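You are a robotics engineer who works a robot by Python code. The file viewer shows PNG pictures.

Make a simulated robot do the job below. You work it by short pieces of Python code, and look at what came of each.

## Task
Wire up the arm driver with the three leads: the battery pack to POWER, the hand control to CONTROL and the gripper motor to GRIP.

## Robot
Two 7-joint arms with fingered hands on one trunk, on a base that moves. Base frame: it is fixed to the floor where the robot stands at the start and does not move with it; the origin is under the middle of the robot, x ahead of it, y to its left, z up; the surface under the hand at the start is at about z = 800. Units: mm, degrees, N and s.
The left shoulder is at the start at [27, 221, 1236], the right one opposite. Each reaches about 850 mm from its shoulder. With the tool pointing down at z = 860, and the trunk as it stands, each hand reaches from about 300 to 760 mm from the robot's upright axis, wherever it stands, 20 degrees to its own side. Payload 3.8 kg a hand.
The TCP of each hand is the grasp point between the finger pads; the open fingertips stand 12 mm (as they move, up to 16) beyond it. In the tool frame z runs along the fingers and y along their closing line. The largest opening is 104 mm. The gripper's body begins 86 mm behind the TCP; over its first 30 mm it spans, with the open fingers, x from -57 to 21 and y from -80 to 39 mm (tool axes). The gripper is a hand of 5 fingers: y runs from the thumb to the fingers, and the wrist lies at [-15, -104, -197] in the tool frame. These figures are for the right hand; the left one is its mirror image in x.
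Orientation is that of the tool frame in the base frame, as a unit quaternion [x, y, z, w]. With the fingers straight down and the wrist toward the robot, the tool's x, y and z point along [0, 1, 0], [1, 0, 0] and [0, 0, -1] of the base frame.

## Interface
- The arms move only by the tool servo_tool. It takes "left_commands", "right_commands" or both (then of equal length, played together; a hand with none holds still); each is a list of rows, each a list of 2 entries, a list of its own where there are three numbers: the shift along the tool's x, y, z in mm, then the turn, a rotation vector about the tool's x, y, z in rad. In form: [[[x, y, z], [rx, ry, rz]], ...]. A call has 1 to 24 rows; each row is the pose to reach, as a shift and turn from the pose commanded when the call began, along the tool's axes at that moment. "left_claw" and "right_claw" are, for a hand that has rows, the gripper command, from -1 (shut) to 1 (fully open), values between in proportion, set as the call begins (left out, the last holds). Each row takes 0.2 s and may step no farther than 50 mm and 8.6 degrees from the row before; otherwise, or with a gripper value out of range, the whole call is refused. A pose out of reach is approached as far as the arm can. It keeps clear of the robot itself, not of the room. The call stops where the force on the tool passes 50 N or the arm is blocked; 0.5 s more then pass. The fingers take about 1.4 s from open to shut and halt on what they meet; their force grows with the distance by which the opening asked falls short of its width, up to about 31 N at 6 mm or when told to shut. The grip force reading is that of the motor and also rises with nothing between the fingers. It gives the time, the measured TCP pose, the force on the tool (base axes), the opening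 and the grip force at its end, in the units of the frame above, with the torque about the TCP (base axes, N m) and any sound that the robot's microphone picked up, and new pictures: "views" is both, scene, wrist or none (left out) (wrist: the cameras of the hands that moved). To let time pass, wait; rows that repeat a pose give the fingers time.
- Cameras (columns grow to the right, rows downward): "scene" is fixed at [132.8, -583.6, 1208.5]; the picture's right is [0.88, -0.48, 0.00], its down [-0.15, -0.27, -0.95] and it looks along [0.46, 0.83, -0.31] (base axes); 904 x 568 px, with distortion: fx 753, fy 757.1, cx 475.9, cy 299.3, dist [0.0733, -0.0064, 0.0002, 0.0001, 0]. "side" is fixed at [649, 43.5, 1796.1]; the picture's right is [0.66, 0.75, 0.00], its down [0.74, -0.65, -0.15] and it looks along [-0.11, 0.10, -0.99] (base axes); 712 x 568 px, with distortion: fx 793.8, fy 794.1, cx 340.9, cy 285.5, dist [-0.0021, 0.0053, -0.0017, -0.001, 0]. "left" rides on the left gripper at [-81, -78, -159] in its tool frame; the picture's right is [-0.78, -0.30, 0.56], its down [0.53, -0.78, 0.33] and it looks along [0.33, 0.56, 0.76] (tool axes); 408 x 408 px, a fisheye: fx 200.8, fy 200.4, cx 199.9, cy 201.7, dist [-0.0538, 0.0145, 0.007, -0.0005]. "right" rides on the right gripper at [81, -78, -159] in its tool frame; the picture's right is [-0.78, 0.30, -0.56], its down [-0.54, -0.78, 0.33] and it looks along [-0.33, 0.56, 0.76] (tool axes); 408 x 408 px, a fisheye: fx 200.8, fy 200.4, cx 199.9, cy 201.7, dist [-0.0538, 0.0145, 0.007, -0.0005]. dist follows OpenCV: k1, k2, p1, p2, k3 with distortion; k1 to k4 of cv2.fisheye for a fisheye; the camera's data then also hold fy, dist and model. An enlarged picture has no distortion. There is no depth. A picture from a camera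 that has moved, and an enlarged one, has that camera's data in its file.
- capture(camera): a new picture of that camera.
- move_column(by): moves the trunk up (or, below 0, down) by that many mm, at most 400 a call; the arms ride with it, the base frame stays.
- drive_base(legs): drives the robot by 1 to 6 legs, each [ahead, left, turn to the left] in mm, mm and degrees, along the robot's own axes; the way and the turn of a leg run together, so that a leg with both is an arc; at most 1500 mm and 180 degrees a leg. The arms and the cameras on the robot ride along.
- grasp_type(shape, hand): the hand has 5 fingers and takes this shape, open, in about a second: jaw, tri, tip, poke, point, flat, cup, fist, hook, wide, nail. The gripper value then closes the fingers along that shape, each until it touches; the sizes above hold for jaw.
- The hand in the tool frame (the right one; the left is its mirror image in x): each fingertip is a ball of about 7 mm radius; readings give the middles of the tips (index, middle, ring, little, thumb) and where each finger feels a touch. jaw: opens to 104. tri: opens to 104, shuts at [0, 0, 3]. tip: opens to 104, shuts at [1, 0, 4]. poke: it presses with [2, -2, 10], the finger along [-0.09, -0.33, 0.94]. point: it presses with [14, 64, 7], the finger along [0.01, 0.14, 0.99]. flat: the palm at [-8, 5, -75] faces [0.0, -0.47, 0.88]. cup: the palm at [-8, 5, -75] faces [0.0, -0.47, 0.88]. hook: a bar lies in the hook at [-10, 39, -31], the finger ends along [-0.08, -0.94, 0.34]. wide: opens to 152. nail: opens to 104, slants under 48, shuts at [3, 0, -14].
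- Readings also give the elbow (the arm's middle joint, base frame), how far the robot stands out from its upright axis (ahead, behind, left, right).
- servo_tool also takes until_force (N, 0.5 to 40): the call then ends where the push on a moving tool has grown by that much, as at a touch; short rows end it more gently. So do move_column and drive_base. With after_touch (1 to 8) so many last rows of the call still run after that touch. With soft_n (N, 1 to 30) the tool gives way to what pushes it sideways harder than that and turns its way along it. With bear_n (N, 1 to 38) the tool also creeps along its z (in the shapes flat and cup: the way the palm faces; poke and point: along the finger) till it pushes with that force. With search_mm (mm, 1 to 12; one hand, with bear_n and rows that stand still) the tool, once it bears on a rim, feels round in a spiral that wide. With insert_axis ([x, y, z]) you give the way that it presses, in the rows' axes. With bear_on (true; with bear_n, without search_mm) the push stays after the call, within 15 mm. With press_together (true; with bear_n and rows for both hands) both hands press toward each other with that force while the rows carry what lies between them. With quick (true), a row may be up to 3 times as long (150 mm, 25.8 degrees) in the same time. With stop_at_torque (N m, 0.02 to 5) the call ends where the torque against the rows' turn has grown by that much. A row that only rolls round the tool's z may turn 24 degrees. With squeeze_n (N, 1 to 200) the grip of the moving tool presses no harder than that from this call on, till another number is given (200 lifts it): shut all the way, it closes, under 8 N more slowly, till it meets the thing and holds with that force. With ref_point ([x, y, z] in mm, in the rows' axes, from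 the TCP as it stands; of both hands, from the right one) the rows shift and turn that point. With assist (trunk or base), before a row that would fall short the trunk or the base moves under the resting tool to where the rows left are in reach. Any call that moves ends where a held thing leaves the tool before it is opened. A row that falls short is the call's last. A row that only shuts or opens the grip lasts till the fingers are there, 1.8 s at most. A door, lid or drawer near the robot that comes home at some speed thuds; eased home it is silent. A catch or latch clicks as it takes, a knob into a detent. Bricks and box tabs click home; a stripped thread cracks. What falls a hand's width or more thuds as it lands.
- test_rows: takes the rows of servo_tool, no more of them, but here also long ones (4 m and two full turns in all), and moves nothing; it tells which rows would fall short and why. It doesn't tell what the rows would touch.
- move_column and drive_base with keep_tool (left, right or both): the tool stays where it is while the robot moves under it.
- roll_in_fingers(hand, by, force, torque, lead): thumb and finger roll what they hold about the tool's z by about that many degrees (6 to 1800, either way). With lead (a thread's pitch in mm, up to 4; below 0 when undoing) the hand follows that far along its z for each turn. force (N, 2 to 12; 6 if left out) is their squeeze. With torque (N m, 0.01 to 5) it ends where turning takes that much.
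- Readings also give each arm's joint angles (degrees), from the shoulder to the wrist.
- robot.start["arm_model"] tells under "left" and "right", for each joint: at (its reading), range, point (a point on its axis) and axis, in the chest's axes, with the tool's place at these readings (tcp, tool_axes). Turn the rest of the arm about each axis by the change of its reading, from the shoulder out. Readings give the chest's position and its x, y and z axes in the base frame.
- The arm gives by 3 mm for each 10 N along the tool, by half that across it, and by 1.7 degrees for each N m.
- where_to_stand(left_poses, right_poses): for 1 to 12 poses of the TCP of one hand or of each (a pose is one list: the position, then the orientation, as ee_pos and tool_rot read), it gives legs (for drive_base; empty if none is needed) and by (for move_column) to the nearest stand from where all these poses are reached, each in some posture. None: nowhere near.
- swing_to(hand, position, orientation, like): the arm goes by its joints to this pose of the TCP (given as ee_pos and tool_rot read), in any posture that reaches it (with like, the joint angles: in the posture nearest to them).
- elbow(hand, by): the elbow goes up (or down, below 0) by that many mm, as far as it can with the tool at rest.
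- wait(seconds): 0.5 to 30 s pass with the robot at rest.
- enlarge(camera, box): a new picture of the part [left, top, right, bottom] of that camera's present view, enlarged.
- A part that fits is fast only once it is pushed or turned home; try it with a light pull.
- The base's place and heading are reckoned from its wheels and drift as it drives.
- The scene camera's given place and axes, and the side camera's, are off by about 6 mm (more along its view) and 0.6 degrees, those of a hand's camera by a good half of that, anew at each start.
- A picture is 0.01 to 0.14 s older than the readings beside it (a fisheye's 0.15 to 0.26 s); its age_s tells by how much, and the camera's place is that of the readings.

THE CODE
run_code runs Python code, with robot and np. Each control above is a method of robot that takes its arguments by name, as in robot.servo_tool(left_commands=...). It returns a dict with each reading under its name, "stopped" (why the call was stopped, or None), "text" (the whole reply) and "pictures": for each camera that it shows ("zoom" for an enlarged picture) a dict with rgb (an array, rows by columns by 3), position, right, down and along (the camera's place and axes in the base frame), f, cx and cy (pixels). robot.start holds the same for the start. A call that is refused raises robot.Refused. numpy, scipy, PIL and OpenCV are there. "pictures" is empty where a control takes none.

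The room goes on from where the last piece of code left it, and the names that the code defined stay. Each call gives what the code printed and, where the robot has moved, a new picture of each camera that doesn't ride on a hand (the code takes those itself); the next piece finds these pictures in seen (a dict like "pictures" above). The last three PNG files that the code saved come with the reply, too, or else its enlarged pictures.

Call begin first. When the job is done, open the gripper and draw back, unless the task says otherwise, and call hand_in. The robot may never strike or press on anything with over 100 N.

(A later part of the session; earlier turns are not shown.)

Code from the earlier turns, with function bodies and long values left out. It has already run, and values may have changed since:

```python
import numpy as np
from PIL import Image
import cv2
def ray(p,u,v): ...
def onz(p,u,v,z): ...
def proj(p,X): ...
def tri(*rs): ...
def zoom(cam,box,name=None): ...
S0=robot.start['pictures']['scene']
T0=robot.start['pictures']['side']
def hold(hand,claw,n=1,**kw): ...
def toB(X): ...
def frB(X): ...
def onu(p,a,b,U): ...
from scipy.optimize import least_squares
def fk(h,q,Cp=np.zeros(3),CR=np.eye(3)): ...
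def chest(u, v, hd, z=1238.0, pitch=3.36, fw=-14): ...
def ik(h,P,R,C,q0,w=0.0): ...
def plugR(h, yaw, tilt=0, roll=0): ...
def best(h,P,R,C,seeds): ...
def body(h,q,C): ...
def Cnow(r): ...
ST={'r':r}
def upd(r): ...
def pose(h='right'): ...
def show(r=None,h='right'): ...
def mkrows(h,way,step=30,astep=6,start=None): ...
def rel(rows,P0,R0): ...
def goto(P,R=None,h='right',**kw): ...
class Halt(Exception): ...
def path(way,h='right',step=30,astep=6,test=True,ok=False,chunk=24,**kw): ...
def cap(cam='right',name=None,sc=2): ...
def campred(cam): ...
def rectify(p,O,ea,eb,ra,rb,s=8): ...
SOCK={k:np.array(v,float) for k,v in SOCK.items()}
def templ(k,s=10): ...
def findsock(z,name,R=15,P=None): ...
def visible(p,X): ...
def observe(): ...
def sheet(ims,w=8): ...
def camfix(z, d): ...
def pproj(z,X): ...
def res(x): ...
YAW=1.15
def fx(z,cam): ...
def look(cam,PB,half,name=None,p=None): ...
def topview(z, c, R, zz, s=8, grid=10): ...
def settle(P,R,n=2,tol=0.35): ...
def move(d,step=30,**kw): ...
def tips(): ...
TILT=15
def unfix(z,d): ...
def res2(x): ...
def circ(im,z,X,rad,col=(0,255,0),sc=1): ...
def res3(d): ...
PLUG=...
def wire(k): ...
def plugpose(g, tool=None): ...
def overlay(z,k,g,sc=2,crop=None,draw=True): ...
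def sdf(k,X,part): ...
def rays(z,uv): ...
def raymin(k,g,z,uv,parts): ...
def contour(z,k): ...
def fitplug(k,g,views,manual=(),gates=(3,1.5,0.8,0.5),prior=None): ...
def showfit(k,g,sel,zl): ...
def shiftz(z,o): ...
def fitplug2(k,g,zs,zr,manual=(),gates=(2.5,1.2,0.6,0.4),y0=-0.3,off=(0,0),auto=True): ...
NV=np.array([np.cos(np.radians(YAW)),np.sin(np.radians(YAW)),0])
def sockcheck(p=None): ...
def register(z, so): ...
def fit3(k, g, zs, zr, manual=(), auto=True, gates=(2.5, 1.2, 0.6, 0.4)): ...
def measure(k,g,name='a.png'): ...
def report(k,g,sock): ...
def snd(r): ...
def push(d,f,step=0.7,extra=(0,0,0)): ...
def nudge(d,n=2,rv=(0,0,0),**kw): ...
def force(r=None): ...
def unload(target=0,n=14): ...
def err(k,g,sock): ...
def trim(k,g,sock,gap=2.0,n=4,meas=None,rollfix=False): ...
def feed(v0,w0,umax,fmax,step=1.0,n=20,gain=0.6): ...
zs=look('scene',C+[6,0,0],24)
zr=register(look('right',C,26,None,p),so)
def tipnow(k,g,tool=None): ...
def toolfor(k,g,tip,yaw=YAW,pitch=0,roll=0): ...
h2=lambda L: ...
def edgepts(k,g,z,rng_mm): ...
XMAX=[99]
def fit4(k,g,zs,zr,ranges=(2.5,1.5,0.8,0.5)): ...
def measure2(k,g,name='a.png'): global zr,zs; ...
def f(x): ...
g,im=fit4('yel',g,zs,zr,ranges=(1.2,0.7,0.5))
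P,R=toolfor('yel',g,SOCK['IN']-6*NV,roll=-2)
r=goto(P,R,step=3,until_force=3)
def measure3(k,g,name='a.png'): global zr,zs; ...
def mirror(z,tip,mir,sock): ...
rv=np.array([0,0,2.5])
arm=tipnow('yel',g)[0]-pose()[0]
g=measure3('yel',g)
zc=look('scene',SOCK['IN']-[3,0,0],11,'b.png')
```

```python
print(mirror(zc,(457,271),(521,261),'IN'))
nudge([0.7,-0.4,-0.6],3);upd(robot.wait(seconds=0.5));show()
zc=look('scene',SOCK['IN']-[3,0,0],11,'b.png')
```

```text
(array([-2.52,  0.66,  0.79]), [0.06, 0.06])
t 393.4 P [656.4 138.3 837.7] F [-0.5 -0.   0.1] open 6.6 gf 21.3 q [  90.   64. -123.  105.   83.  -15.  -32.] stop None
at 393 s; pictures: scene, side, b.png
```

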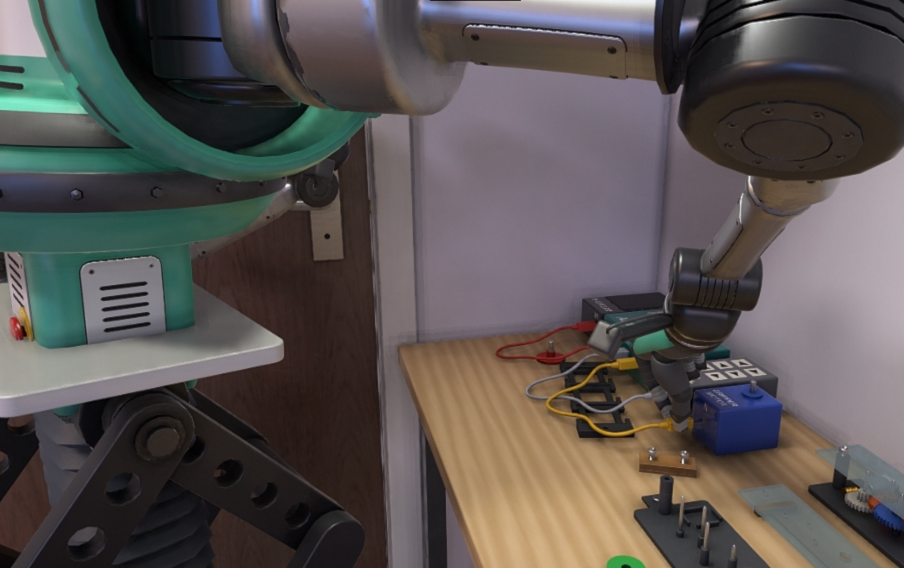

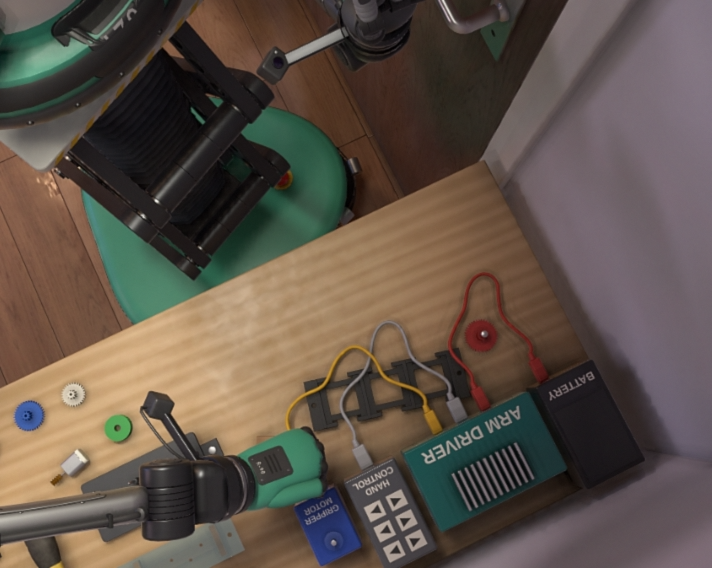

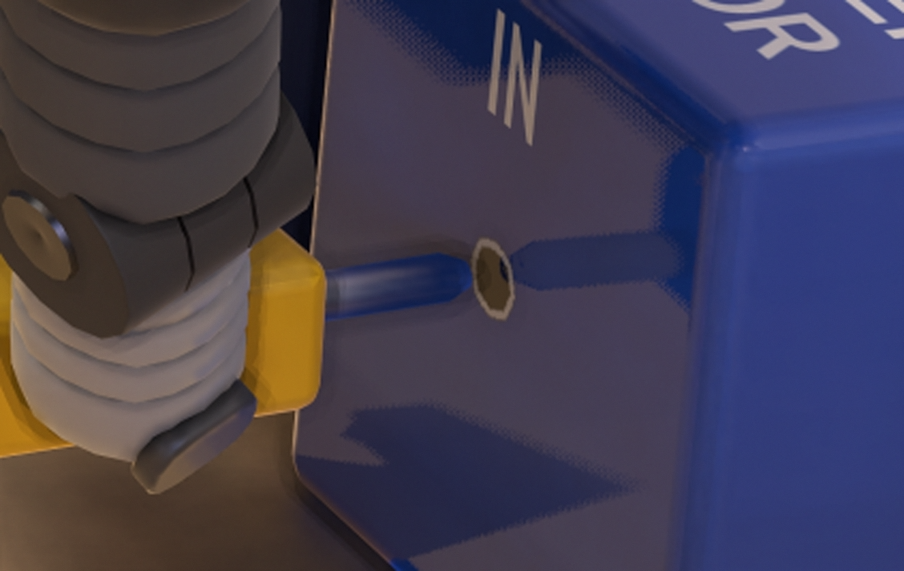

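```python
nudge([0.3,-0.5,-0.1],3);Ps=[]
for i in range(4):
    nudge(NV*1.1,3);print(pose()[0].round(1),force().round(1));Ps.append(pose()[0])
    if -force()[0]>2.5: break
XMAX[0]=23
g=measure3('yel',g-[1,1.5,-1,0,0,0]);report('yel',g,'IN');show();print(np.mean(Ps,0))
```

```text
[658.8 138.5 837.4] [0.  0.1 0.2]
[660.1 136.  837.8] [-1.  -0.5 -0.2]
[659.6 137.  835.3] [-1.  -0.8 -0.2]
[660.8 136.5 837.1] [-1.4 -1.1  0.1]
fit [  7.44   3.58 -10.21  -5.55   1.71  -1.41  -0.35   0.77] n [190, 91] rms 0.21
fit [ 6.87  2.33 -9.32 -2.38  2.11 -0.44  0.07 -0.11] n [91, 43] rms 0.1
tip-hole: along 4.47 left 2.35 up -1.28 roll,pitch,yaw [-0.9   0.26  2.11]
t 397.5 P [660.9 136.5 837.1] F [-1.6 -1.1 -0.1] open 6.5 gf 22.3 q [  90.   64. -122.  104.   86.  -15.  -35.] stop None
[659.81 137.   836.9 ]
at 398 s; pictures: scene, side, a.png
```

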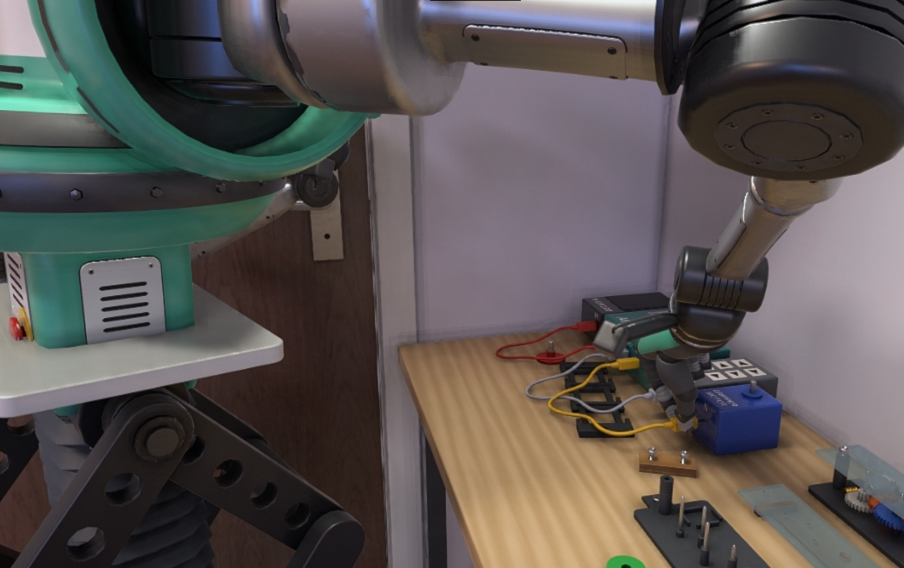

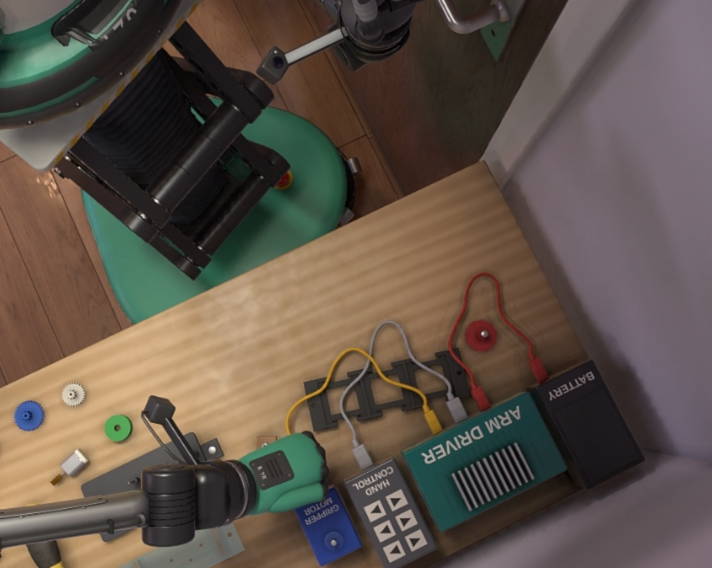

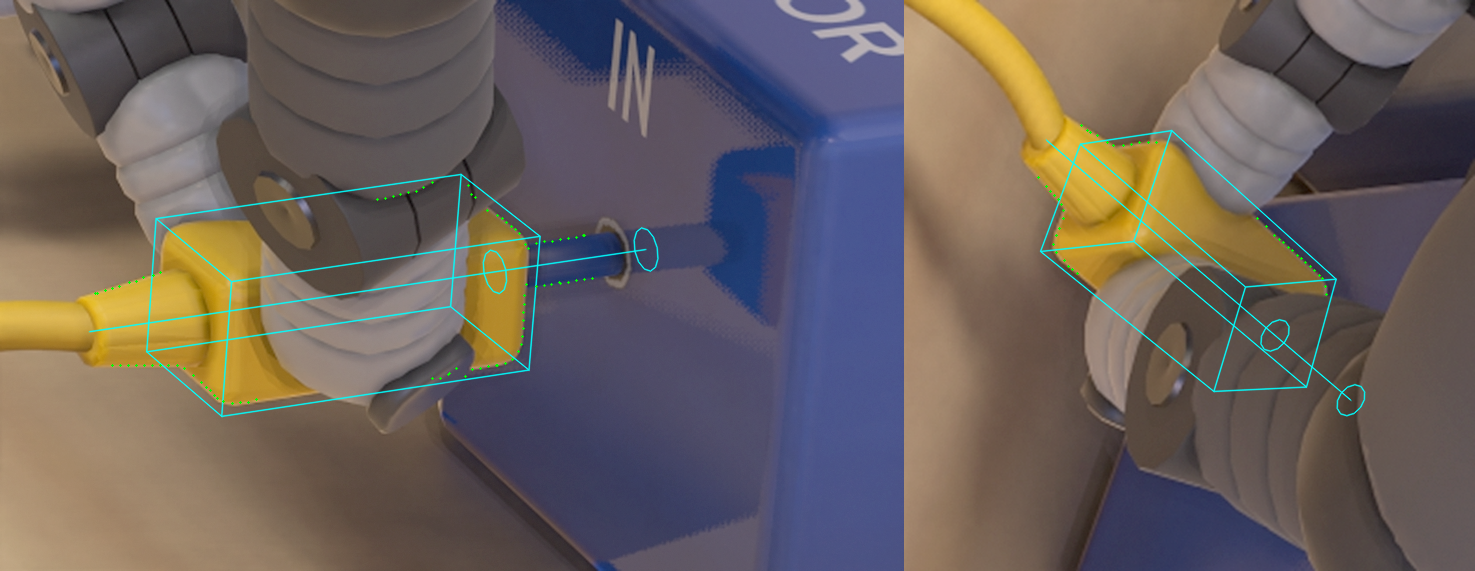

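```python
feed(137.5,837.0,678,13.5,step=1.2,n=28,gain=0.4)
upd(robot.wait(seconds=0.5));show()
zc=look('scene',SOCK['IN']-[15,0,0],24,'b.png')
```

```text
[662.8 138.2 836.8] [-2.1 -1.   0. ] 21.5
[662.  137.2 838.1] [-2.9 -1.1  0.1] 22.0
[664.2 138.3 835.5] [-3.7 -0.4  0.7] 22.0
[664.2 137.1 835.9] [-2.5 -0.3  0.1] 21.7
[666.  137.  837.2] [-2.5 -0.5  0.3] 22.3
[666.6 136.1 835.7] [-4.2 -0.1  0.7] 22.1
[665.9 136.4 837.2] [-4.1  0.3  0.3] 22.3
[668.4 136.7 837.1] [-5.5 -0.1  0.4] 22.2
[668.7 137.1 837.1] [-6.1 -0.4  0.5] 22.0
[667.2 137.  837.8] [-7.9  0.2  0.7] 21.8
[667.5 137.2 837.7] [-7.7  0.1  1. ] 22.1
[668.4 136.7 836.4] [-8.9 -0.   1.1] 21.9
[668.9 136.7 836.5] [-11.1   0.4   1. ] 22.9
>> heard: snap
[672.3 137.1 837.5] [-10.6   0.5   1. ] 22.5
[672.7 136.8 837.7] [-9.6  1.3  0.8] 22.0
[673.6 137.4 837.8] [-10.6   1.2   0.6] 22.2
[673.8 137.4 837.6] [-12.3   2.    1.4] 22.1
[674.1 137.2 837.5] [-13.4   1.5   2.4] 21.9
[674.8 137.3 836.2] [-14.8   1.6   2.2] 21.6
t 411.6 P [674.8 137.3 836.3] F [-14.9   1.9   2.5] open 7.1 gf 22.1 q [  88.   63. -119.  100.   97.  -17.  -46.] stop None
at 412 s; pictures: scene, side, b.png
```

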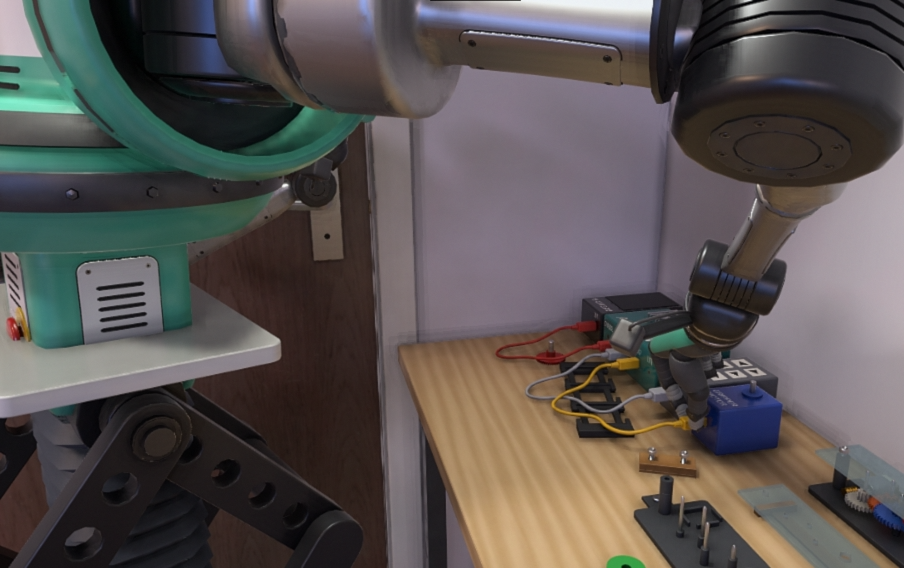

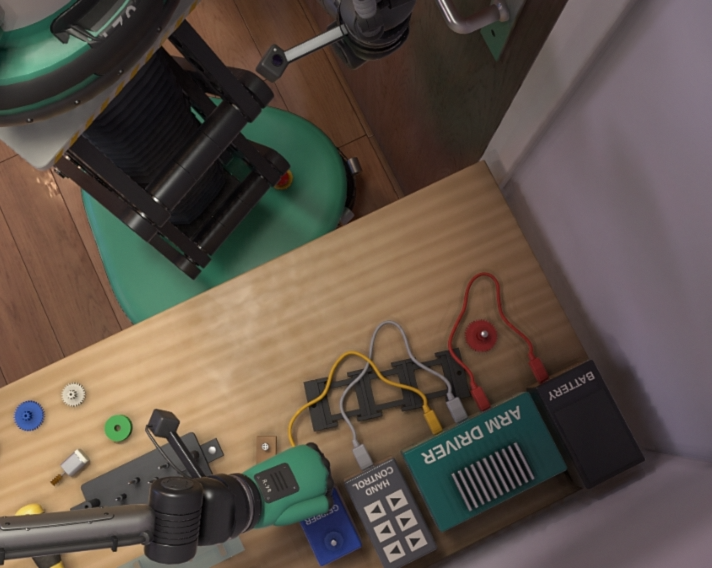

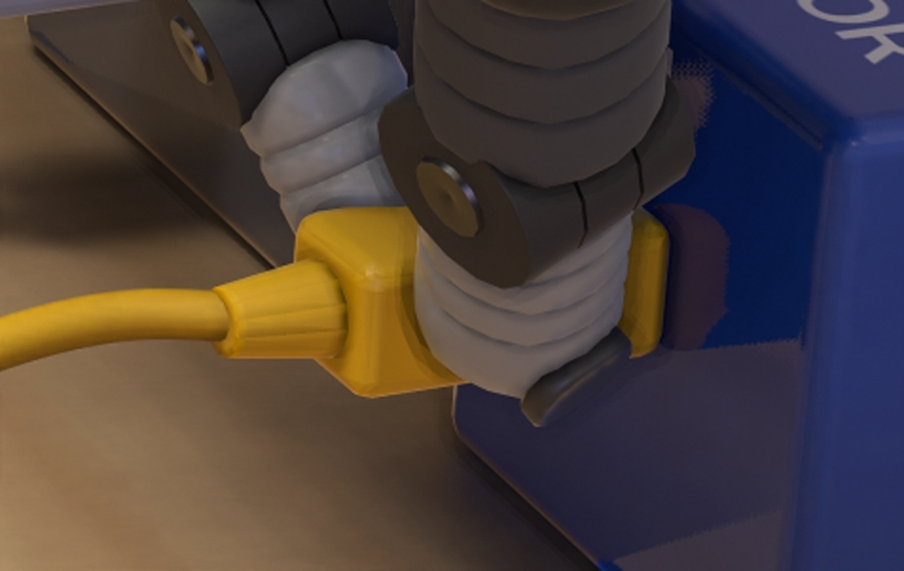

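```python
unload(-0.7)
r=upd(hold('right',-0.6,6));show();print(r['right_fingertips'],r.get('right_touch'))
assert r['right_grasp_force']<1.5
r=move([-2,0,16],step=3,until_force=4);move([-10,0,50],step=10);show()
path([([600,60,960],plugR('right',-25,10))],chunk=12);show();print(toB(ST['r']['right_elbow']))
upd(robot.wait(seconds=2))
ims=[]
for n in ['OUT','POWER','CONTROL','GRIP','LINK','IN']:
    z=look('scene',SOCK[n]-[10,0,0],18);ims.append(cv2.resize((255*(z['rgb']/255.)**0.7).astype(np.uint8),(678,428)))
Image.fromarray(sheet(ims,2)).save('a.png')
z=look('side',[680,385,830],95,'b.png');z=look('side',[680,190,830],95,'c.png')
```

```text
[674.5 137.6 836.4] [-12.2   0.2   1.2]
[674.7 138.7 837.4] [-10.2  -1.4   1.3]
[674.3 138.6 837.3] [-7.2 -1.   0.8]
[673.3 138.5 837.7] [-4.5 -2.4  1.1]
[673.1 138.4 838. ] [-1.7 -1.5 -0.1]
[672.8 138.4 838.1] [-0.5 -2.4 -0.6]
[672.8 138.3 837.9] [-1.1 -1.4 -0.2]
[672.9 138.2 837.9] [-0.7 -1.1  0. ]
[672.9 137.3 837.7] [-0.1  0.8  0.5]
t 420.2 P [672.9 136.8 837.5] F [-0.   0.3  0.1] open 20.6 gf 0.1 q [  89.   63. -120.  102.   92.  -16.  -42.] stop None
[[-0.3, 17.0, 3.9], [-9.3, -2.9, -47.0], [-24.9, -7.0, -55.3], [-36.7, -7.8, -62.2], [0.2, -17.7, 2.6]] None
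t 423.4 P [659.9 137.2 904.2] F [-0.7 -0.2  0. ] open 20.6 gf 0.0 q [  97.   70. -119.  111.   88.  -25.  -35.] stop None
t 424.9 P [601.4  58.6 958.9] F [ 0.1 -0.4  0.5] open 20.6 gf 0.1 q [ 101.   93. -114.  136.   61.  -43.   10.] stop None
[ 402.81 -317.18 1224.6 ]
at 427 s; pictures: scene, side, a.png, b.png, c.png
```

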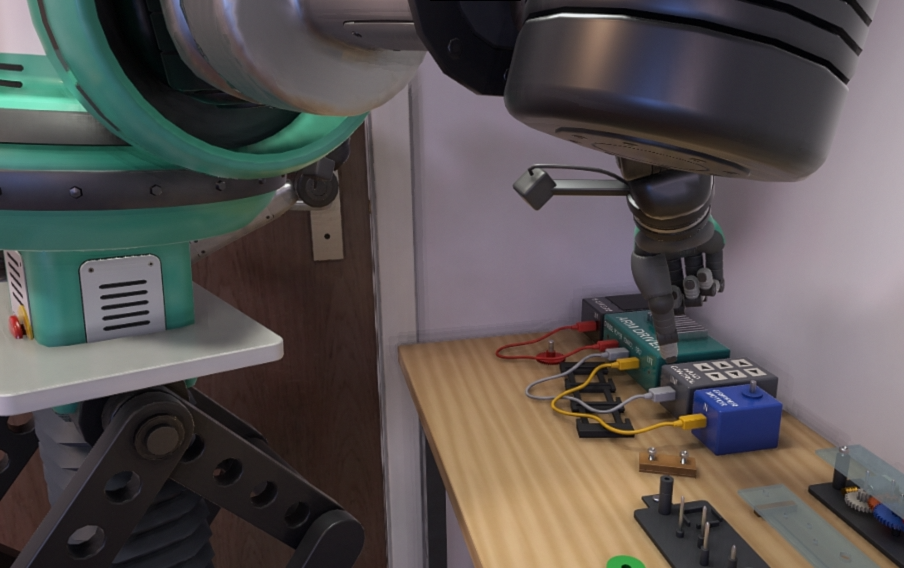

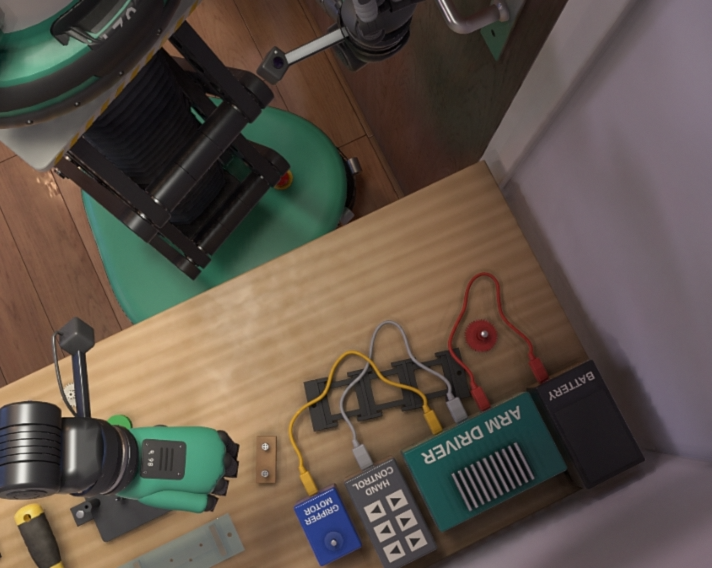

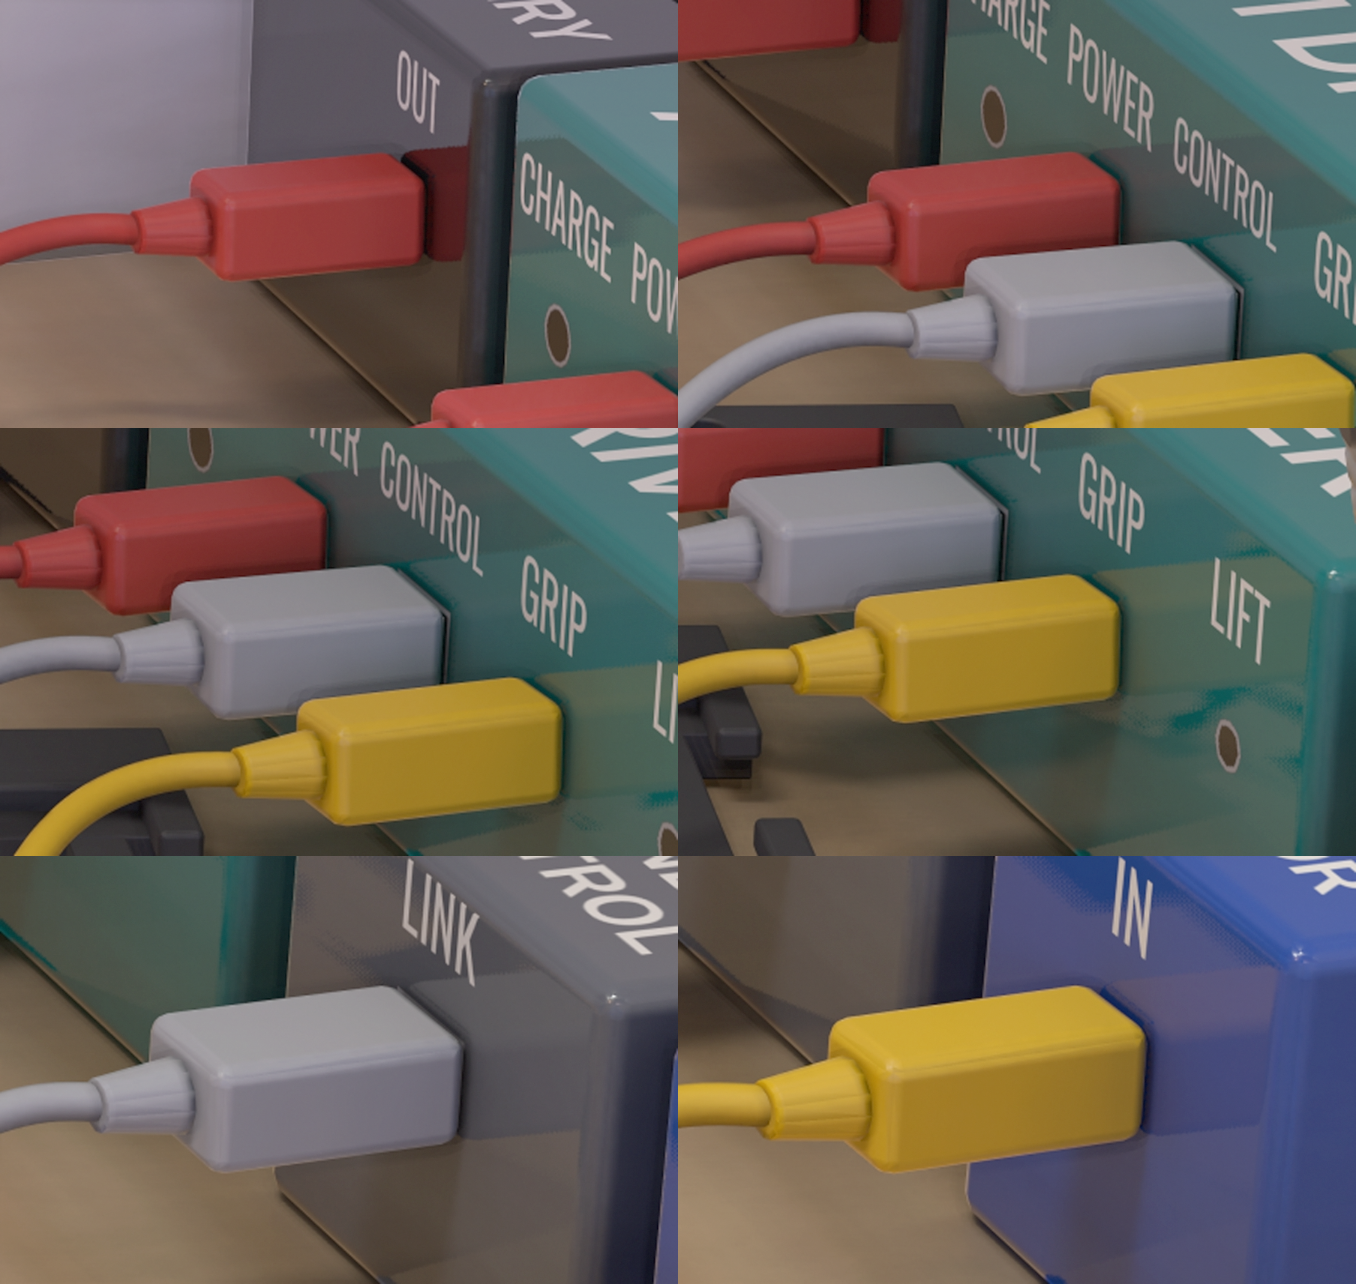

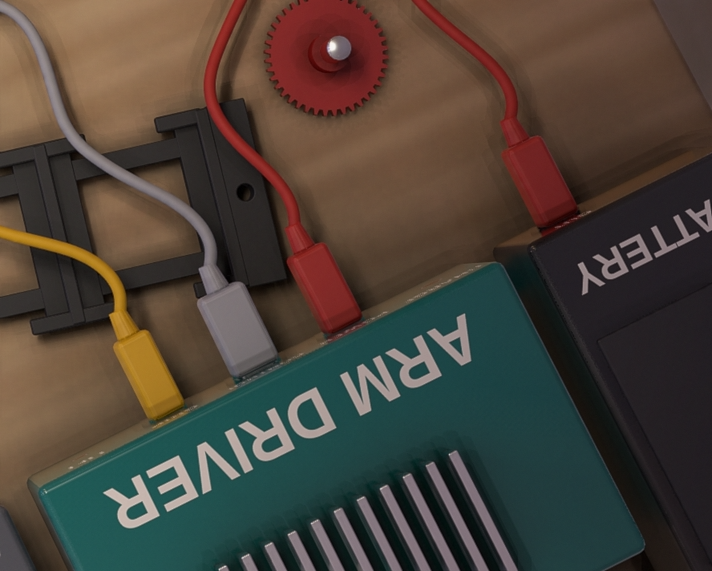

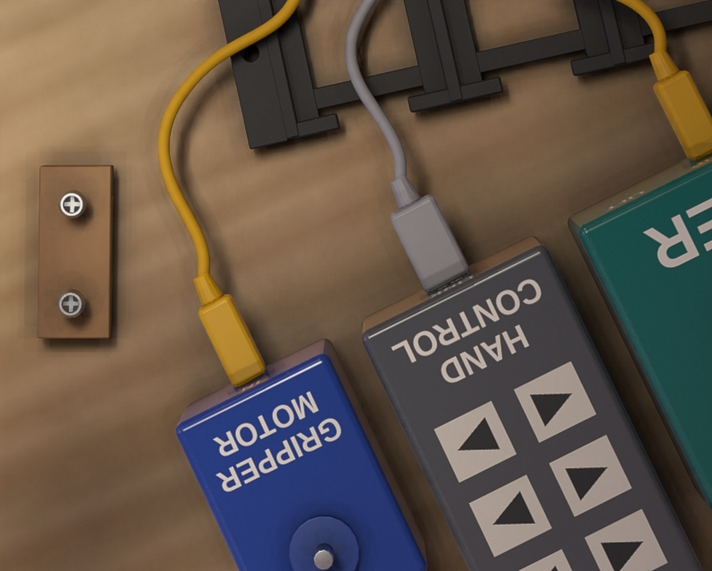

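```python
PLUG['red'].update(r=2.05,c0=3.95)
def seatfit(k,n):
    z=look('scene',SOCK[n]-[16,0,0],20)
    R=plugR('right',YAW,TILT);z['tool']=(SOCK[n]-14*NV,R)
    g=np.array([-0.3,0,0,0,0,0.]);XMAX[0]=11
    mk=lambda x:np.r_[x[0],-np.radians(x[4])*14,x[1]+np.radians(x[3])*14,x[2],x[3],x[4]]
    x=np.array([-0.3,0,0,0,0.])
    for rg in (1.5,0.8,0.5):
        uv=edgepts(k,mk(x),z,rg)
        def f(x):
            e=raymin(k,mk(x),z,uv,'bc');c=rg/3
            return np.r_[np.sign(e)*c*np.sqrt(np.log1p((e/c)**2)),x[1:]*[0.5,0.03,0.05,0.1]]
        s=least_squares(f,x);x=s.x
    print(n,'gap %.2f'%-x[0],x[1:],len(uv),np.sqrt(np.mean(s.fun**2)).round(2))
    return cv2.resize(showfit(k,mk(x),[(z,uv,'b',1)],[z]),(678,428))
def seats(): return sheet([seatfit(k,n) for k,n in [('red','OUT'),('red','POWER'),('gry','CONTROL'),('yel','GRIP'),('gry','LINK'),('yel','IN')]],2)
Image.fromarray(seats()).save('a.png')
```

```text
OUT gap 0.39 [-0.11  1.81  1.35  1.85] 53 0.08
POWER gap -0.49 [0.16 0.71 0.2  1.13] 48 0.08
CONTROL gap 0.45 [-0.04 -0.09  1.49  0.74] 59 0.05
GRIP gap -0.34 [-0.52 -2.59  0.71  1.29] 55 0.07
LINK gap -0.19 [-0.21 -0.91 -0.01  1.1 ] 62 0.04
IN gap -0.33 [ 0.1  -2.55  0.02  1.01] 66 0.05
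at 427 s; pictures: a.png
```

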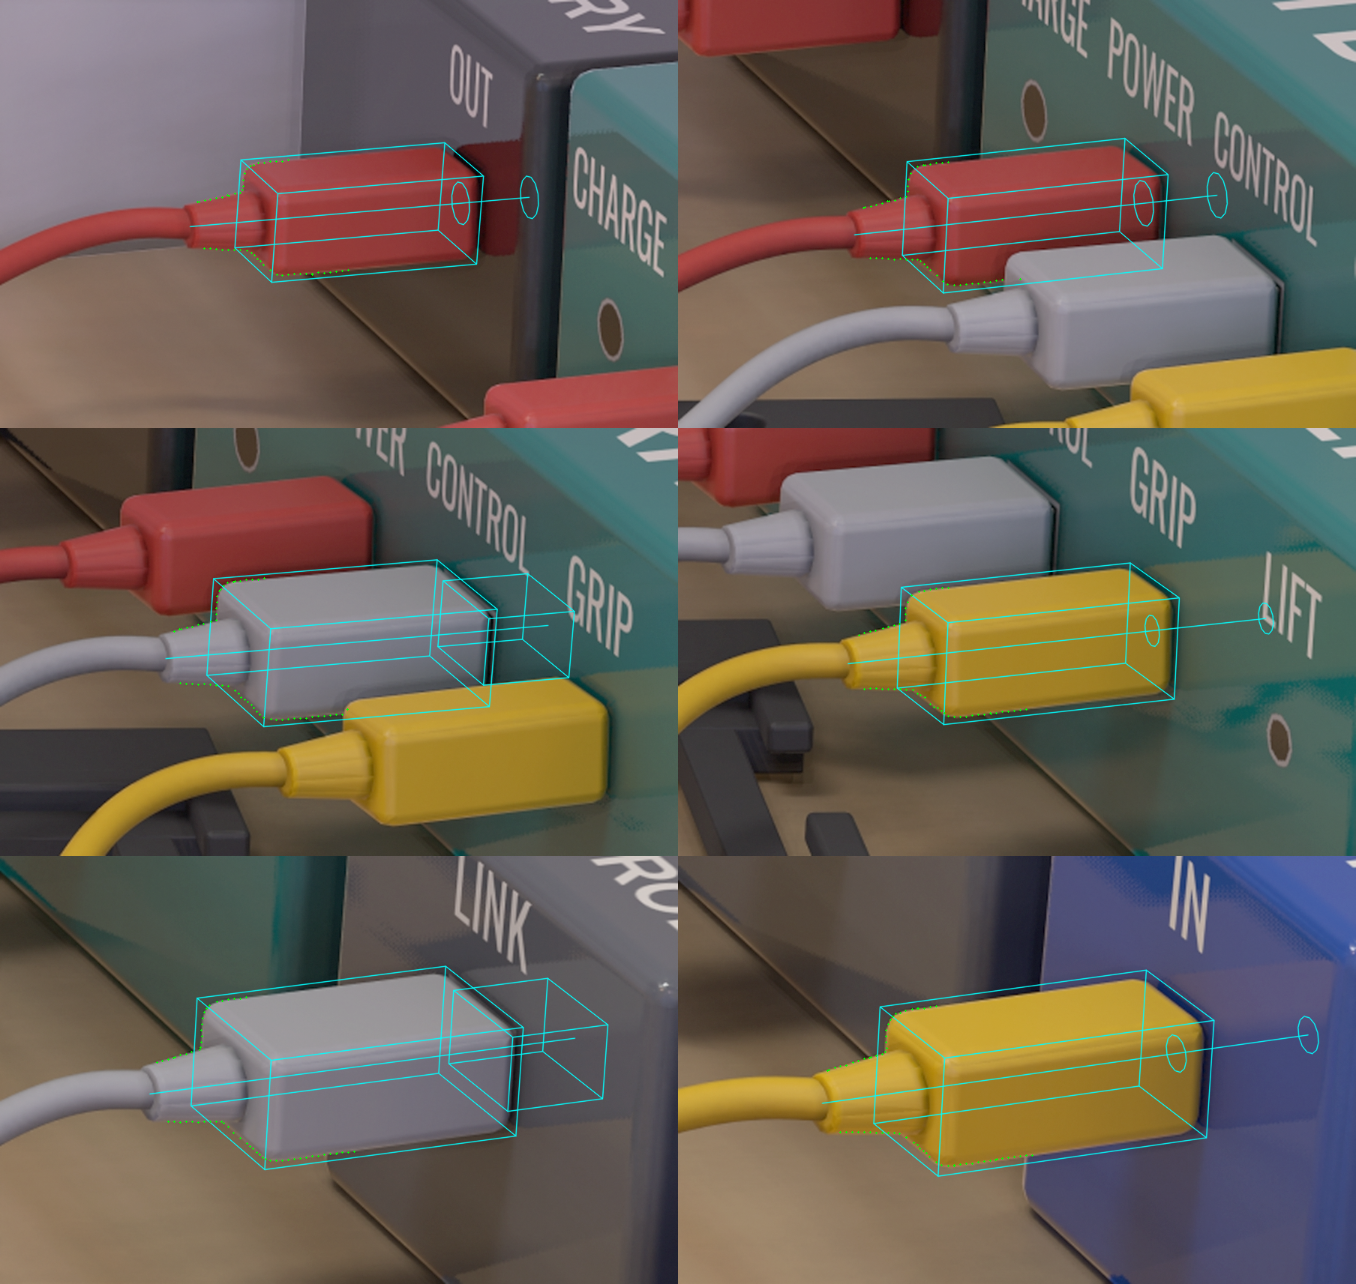

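```python
Ri=plugR('right',YAW,TILT)
path([([630,200,930],Ri),([647,334.6,880],Ri)],chunk=12,right_claw=-0.72);show()
goto([647,334.6,852],Ri,step=6);upd(robot.wait(seconds=0.5));show()
r=goto([647,334.6,835.5],Ri,step=2,until_force=2.5,ok=True);upd(robot.wait(seconds=0.5));show();print(tips(),ST['r'].get('right_touch'))
z=look('scene',SOCK['CONTROL']-[30,0,0],30,'a.png');z=look('right',SOCK['CONTROL']-[30,0,0],35,'b.png')
```

```text
t 429.4 P [645.1 335.4 878.7] F [-0.9  0.3 -0.8] open 13.1 gf 0.2 q [  89.   32. -113.   88.   71.  -28.   -0.] stop None
t 431.4 P [646.8 335.3 852.4] F [-0.4 -0.4  0.3] open 13.1 gf 0.2 q [  88.   30. -115.   86.   68.  -25.    1.] stop None
t 434.2 P [647.7 334.1 835.9] F [-0.2 -0.1  0.5] open 13.1 gf 0.0 q [  86.   29. -115.   84.   67.  -23.    2.] stop None
[[646.8  348.01 831.44]
 [648.93 319.35 832.65]] None
at 434 s; pictures: scene, side, a.png, b.png
```

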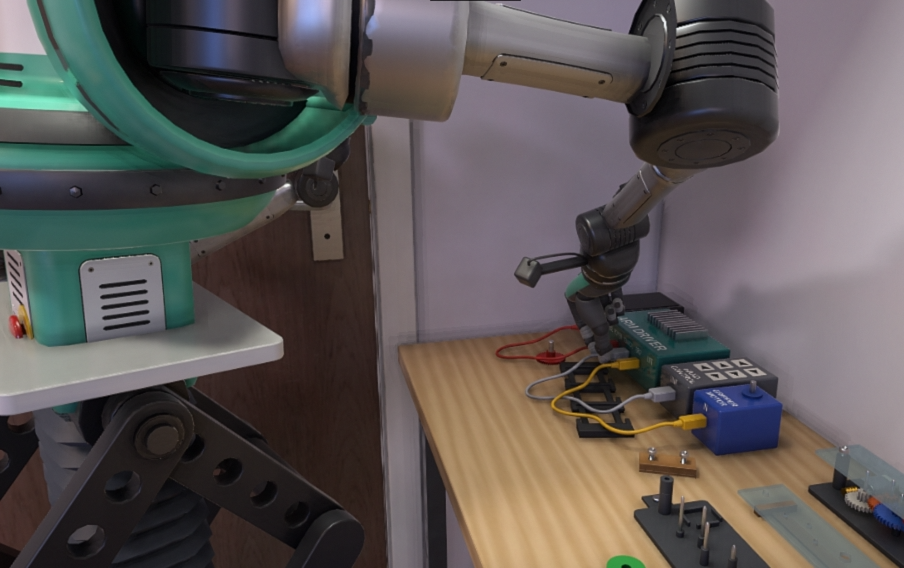

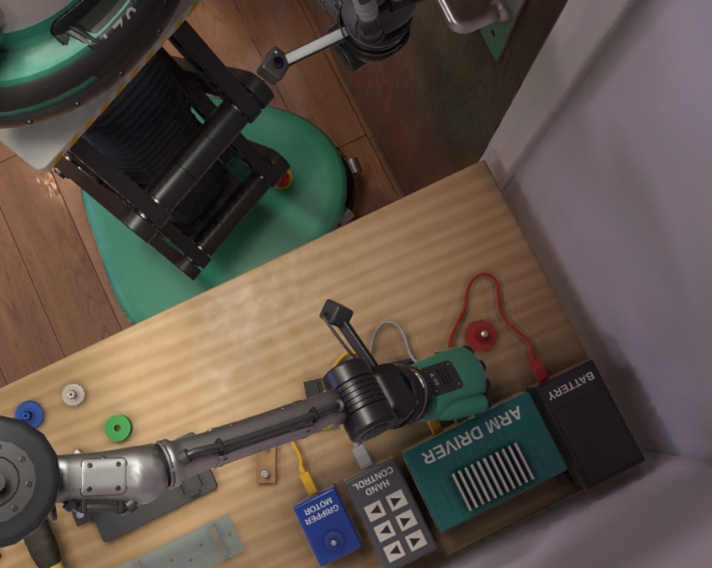

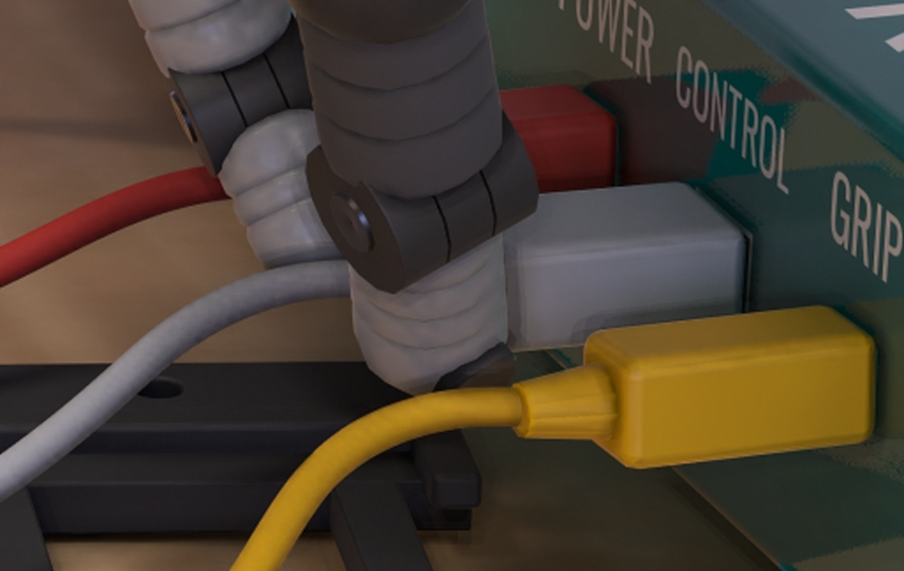

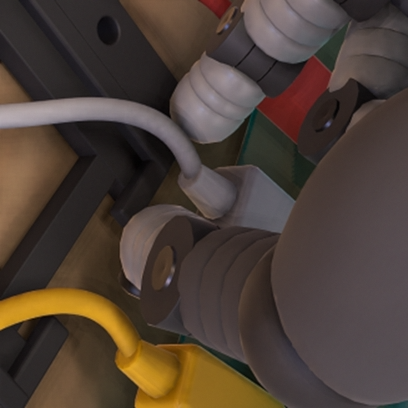

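```python
nudge([0,0.8,-0.8],3)
r=upd(hold('right',-0.8,6));show();print(r['right_fingertips'],r.get('right_touch'))
feed(335.3,834.8,657.5,11.5,step=1.2,n=20,gain=0.4)
upd(robot.wait(seconds=0.5));show();print(ST['r']['right_fingertips'],ST['r'].get('right_touch'))
z=look('scene',SOCK['CONTROL']-[20,0,0],26,'a.png');z=look('right',SOCK['CONTROL']-[30,0,0],35,'b.png')
```

```text
t 436.4 P [648.6 335.2 835.2] F [-0.1 -0.1  0.2] open 7.6 gf 0.1 q [  86.   29. -115.   84.   67.  -23.    2.] stop stopped in row 6 (right hand): the held thing left the tool; the commanded pose is now the measured one
[[1.2, 12.6, 5.0], [-8.9, -4.0, -47.2], [-24.9, -7.0, -55.3], [-36.9, -8.0, -62.0], [0.2, -13.6, 3.5]] None
[648.9 334.5 835.2] [-0.2  0.3 -0.4] 0.1
[649.2 334.6 835.6] [-0.  -0.1 -0.2] 0.1
[651.1 334.6 833.8] [-0.5 -0.   0.3] 0.0
[652.5 336.3 835.6] [0.1 0.2 0. ] 0.0
[653.4 335.8 834.3] [-0.7  0.1  0.3] 0.1
[653.3 335.9 834.8] [-1.9 -1.   0.4] 0.0
[655.4 335.9 835.1] [-2.6 -0.1 -0.4] 0.0
[655.3 336.  835. ] [-3.8  0.1  0.1] 4.8
[655.3 335.8 835.1] [-6.  -0.   0.4] 1.1
[655.6 335.5 835.2] [-7.4 -0.3  0.1] 0.6
[655.2 334.8 835.3] [-9.2  0.8  0.8] 0.4
[655.5 335.  835.5] [-10.7   1.3   0.4] 1.5
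[656.9 334.7 833.8] [-12.4   0.9   0.9] 0.9
t 447.6 P [656.9 334.7 833.8] F [-12.5   0.7   1. ] open 7.7 gf 0.3 q [  86.   28. -115.   81.   73.  -22.   -4.] stop None
[[1.8, 8.5, 2.9], [-8.1, -3.8, -49.3], [-24.7, -6.7, -57.0], [-37.0, -8.6, -63.3], [3.5, -9.0, 3.3]] [[-2.0, 8.4, 4.9], None, None, None, [-1.6, -7.2, 3.6]]
at 448 s; pictures: scene, side, a.png, b.png
```

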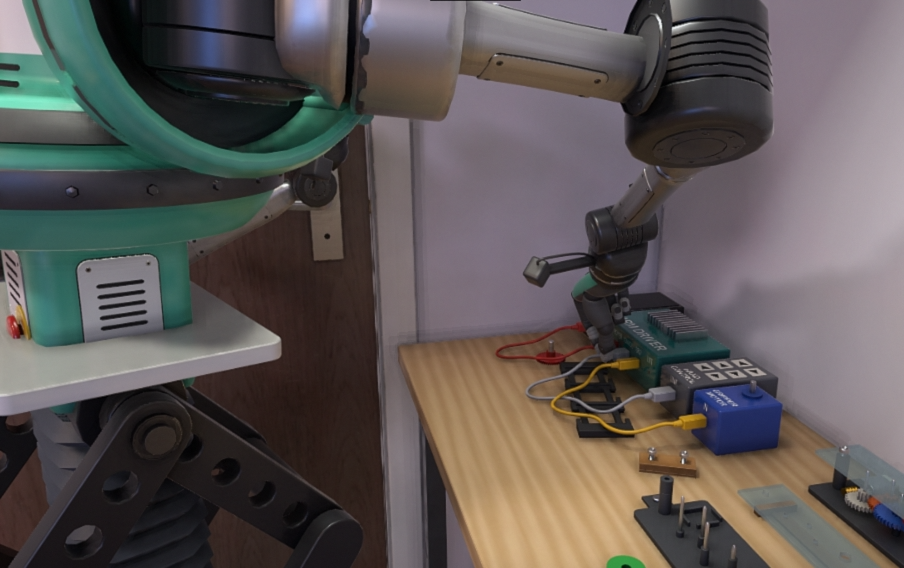

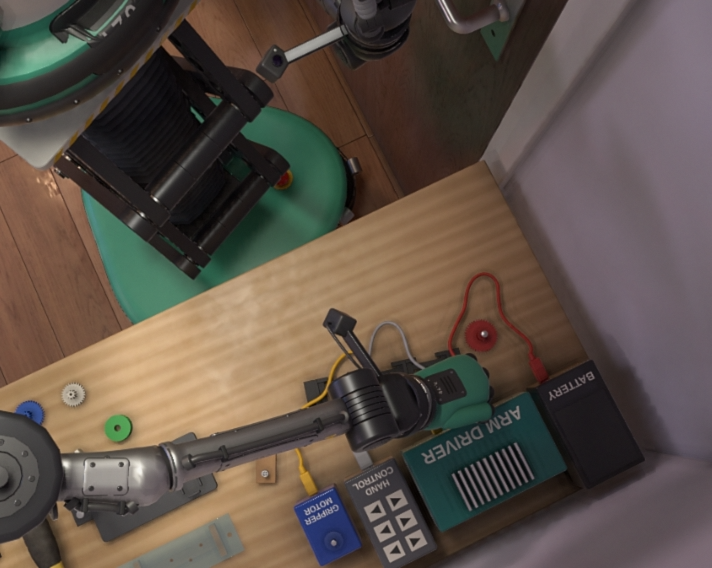

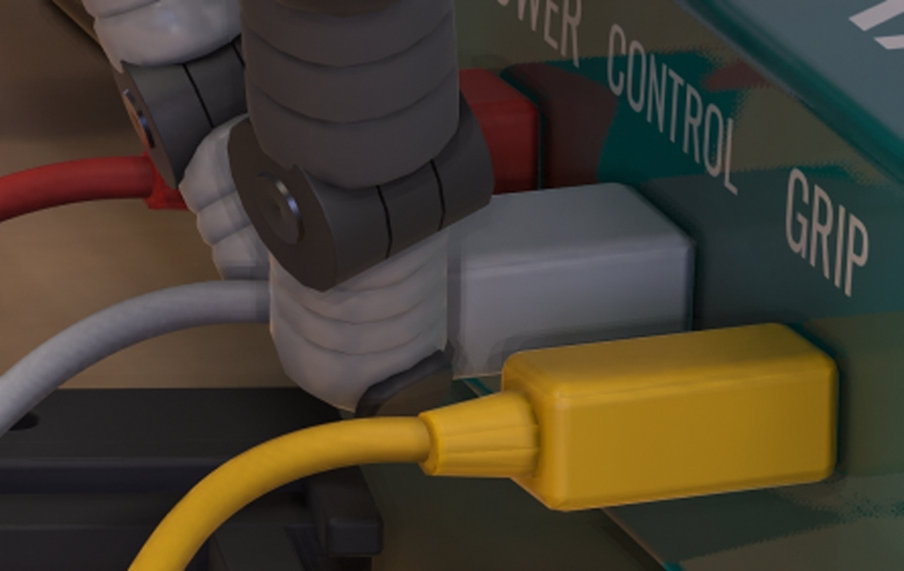

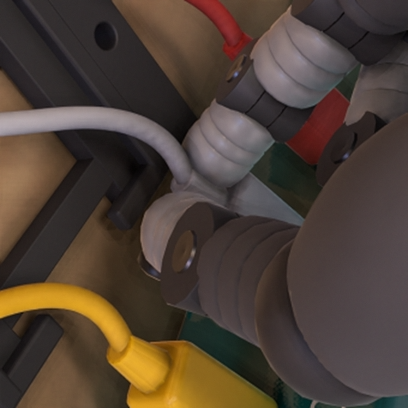

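```python
unload(-1.2)
r=upd(hold('right',-0.7,6));show();print(r['right_fingertips'],r.get('right_touch'))
r=move([-5,0,18],step=2,until_force=3,ok=True);show()
assert not r['stopped']
move([0,0,25],step=8,right_claw=-0.6)
Ro=plugR('right',YAW-2,TILT)
goto([666.5,446.3,875],Ro,step=15);goto([666.5,446.3,855],Ro,step=6);show()
r=goto([666.5,446.3,835.5],Ro,step=2,until_force=2.5,ok=True);upd(robot.wait(seconds=0.5));show();print(tips(),ST['r'].get('right_touch'))
z=look('scene',SOCK['OUT']-[18,0,0],28,'a.png');z=look('right',SOCK['OUT']-[18,0,0],35,'b.png')
```

```text
[656.8 334.8 833.7] [-10.6   0.1   1.3]
[656.5 335.  833.9] [-7.4 -0.1  0.3]
[655.8 334.6 836.1] [-4.4 -0.8  0.3]
[655.4 334.6 836.1] [-2.7 -0.7  0.6]
[655.3 336.8 835.1] [-2.8 -1.3  0.4]
[654.9 336.6 835.1] [-1.6 -0.4  0.4]
t 454.0 P [655.1 336.8 834.7] F [-0.3 -0.2  0.2] open 14.1 gf 0.1 q [  85.   28. -114.   82.   70.  -23.   -2.] stop None
[[1.1, 14.0, 4.4], [-9.1, -4.0, -47.0], [-25.1, -6.9, -55.3], [-36.7, -8.1, -61.6], [0.1, -16.6, 3.0]] None
t 456.4 P [650.8 335.4 852.2] F [0.5 0.7 0.4] open 14.1 gf 0.1 q [  87.   30. -114.   85.   69.  -25.    0.] stop None
t 460.8 P [666.7 446.7 856.6] F [-0.6  0.2 -1.6] open 19.3 gf 0.1 q [  83.    8. -109.   56.   85.  -28.  -13.] stop None
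t 463.8 P [666.4 446.3 835.7] F [-0.1  0.1 -0. ] open 19.3 gf 0.0 q [  80.    6. -108.   52.   86.  -28.  -17.] stop None
[[667.85 463.01 831.39]
 [667.04 428.23 833.33]] None
at 464 s; pictures: scene, side, a.png, b.png
```

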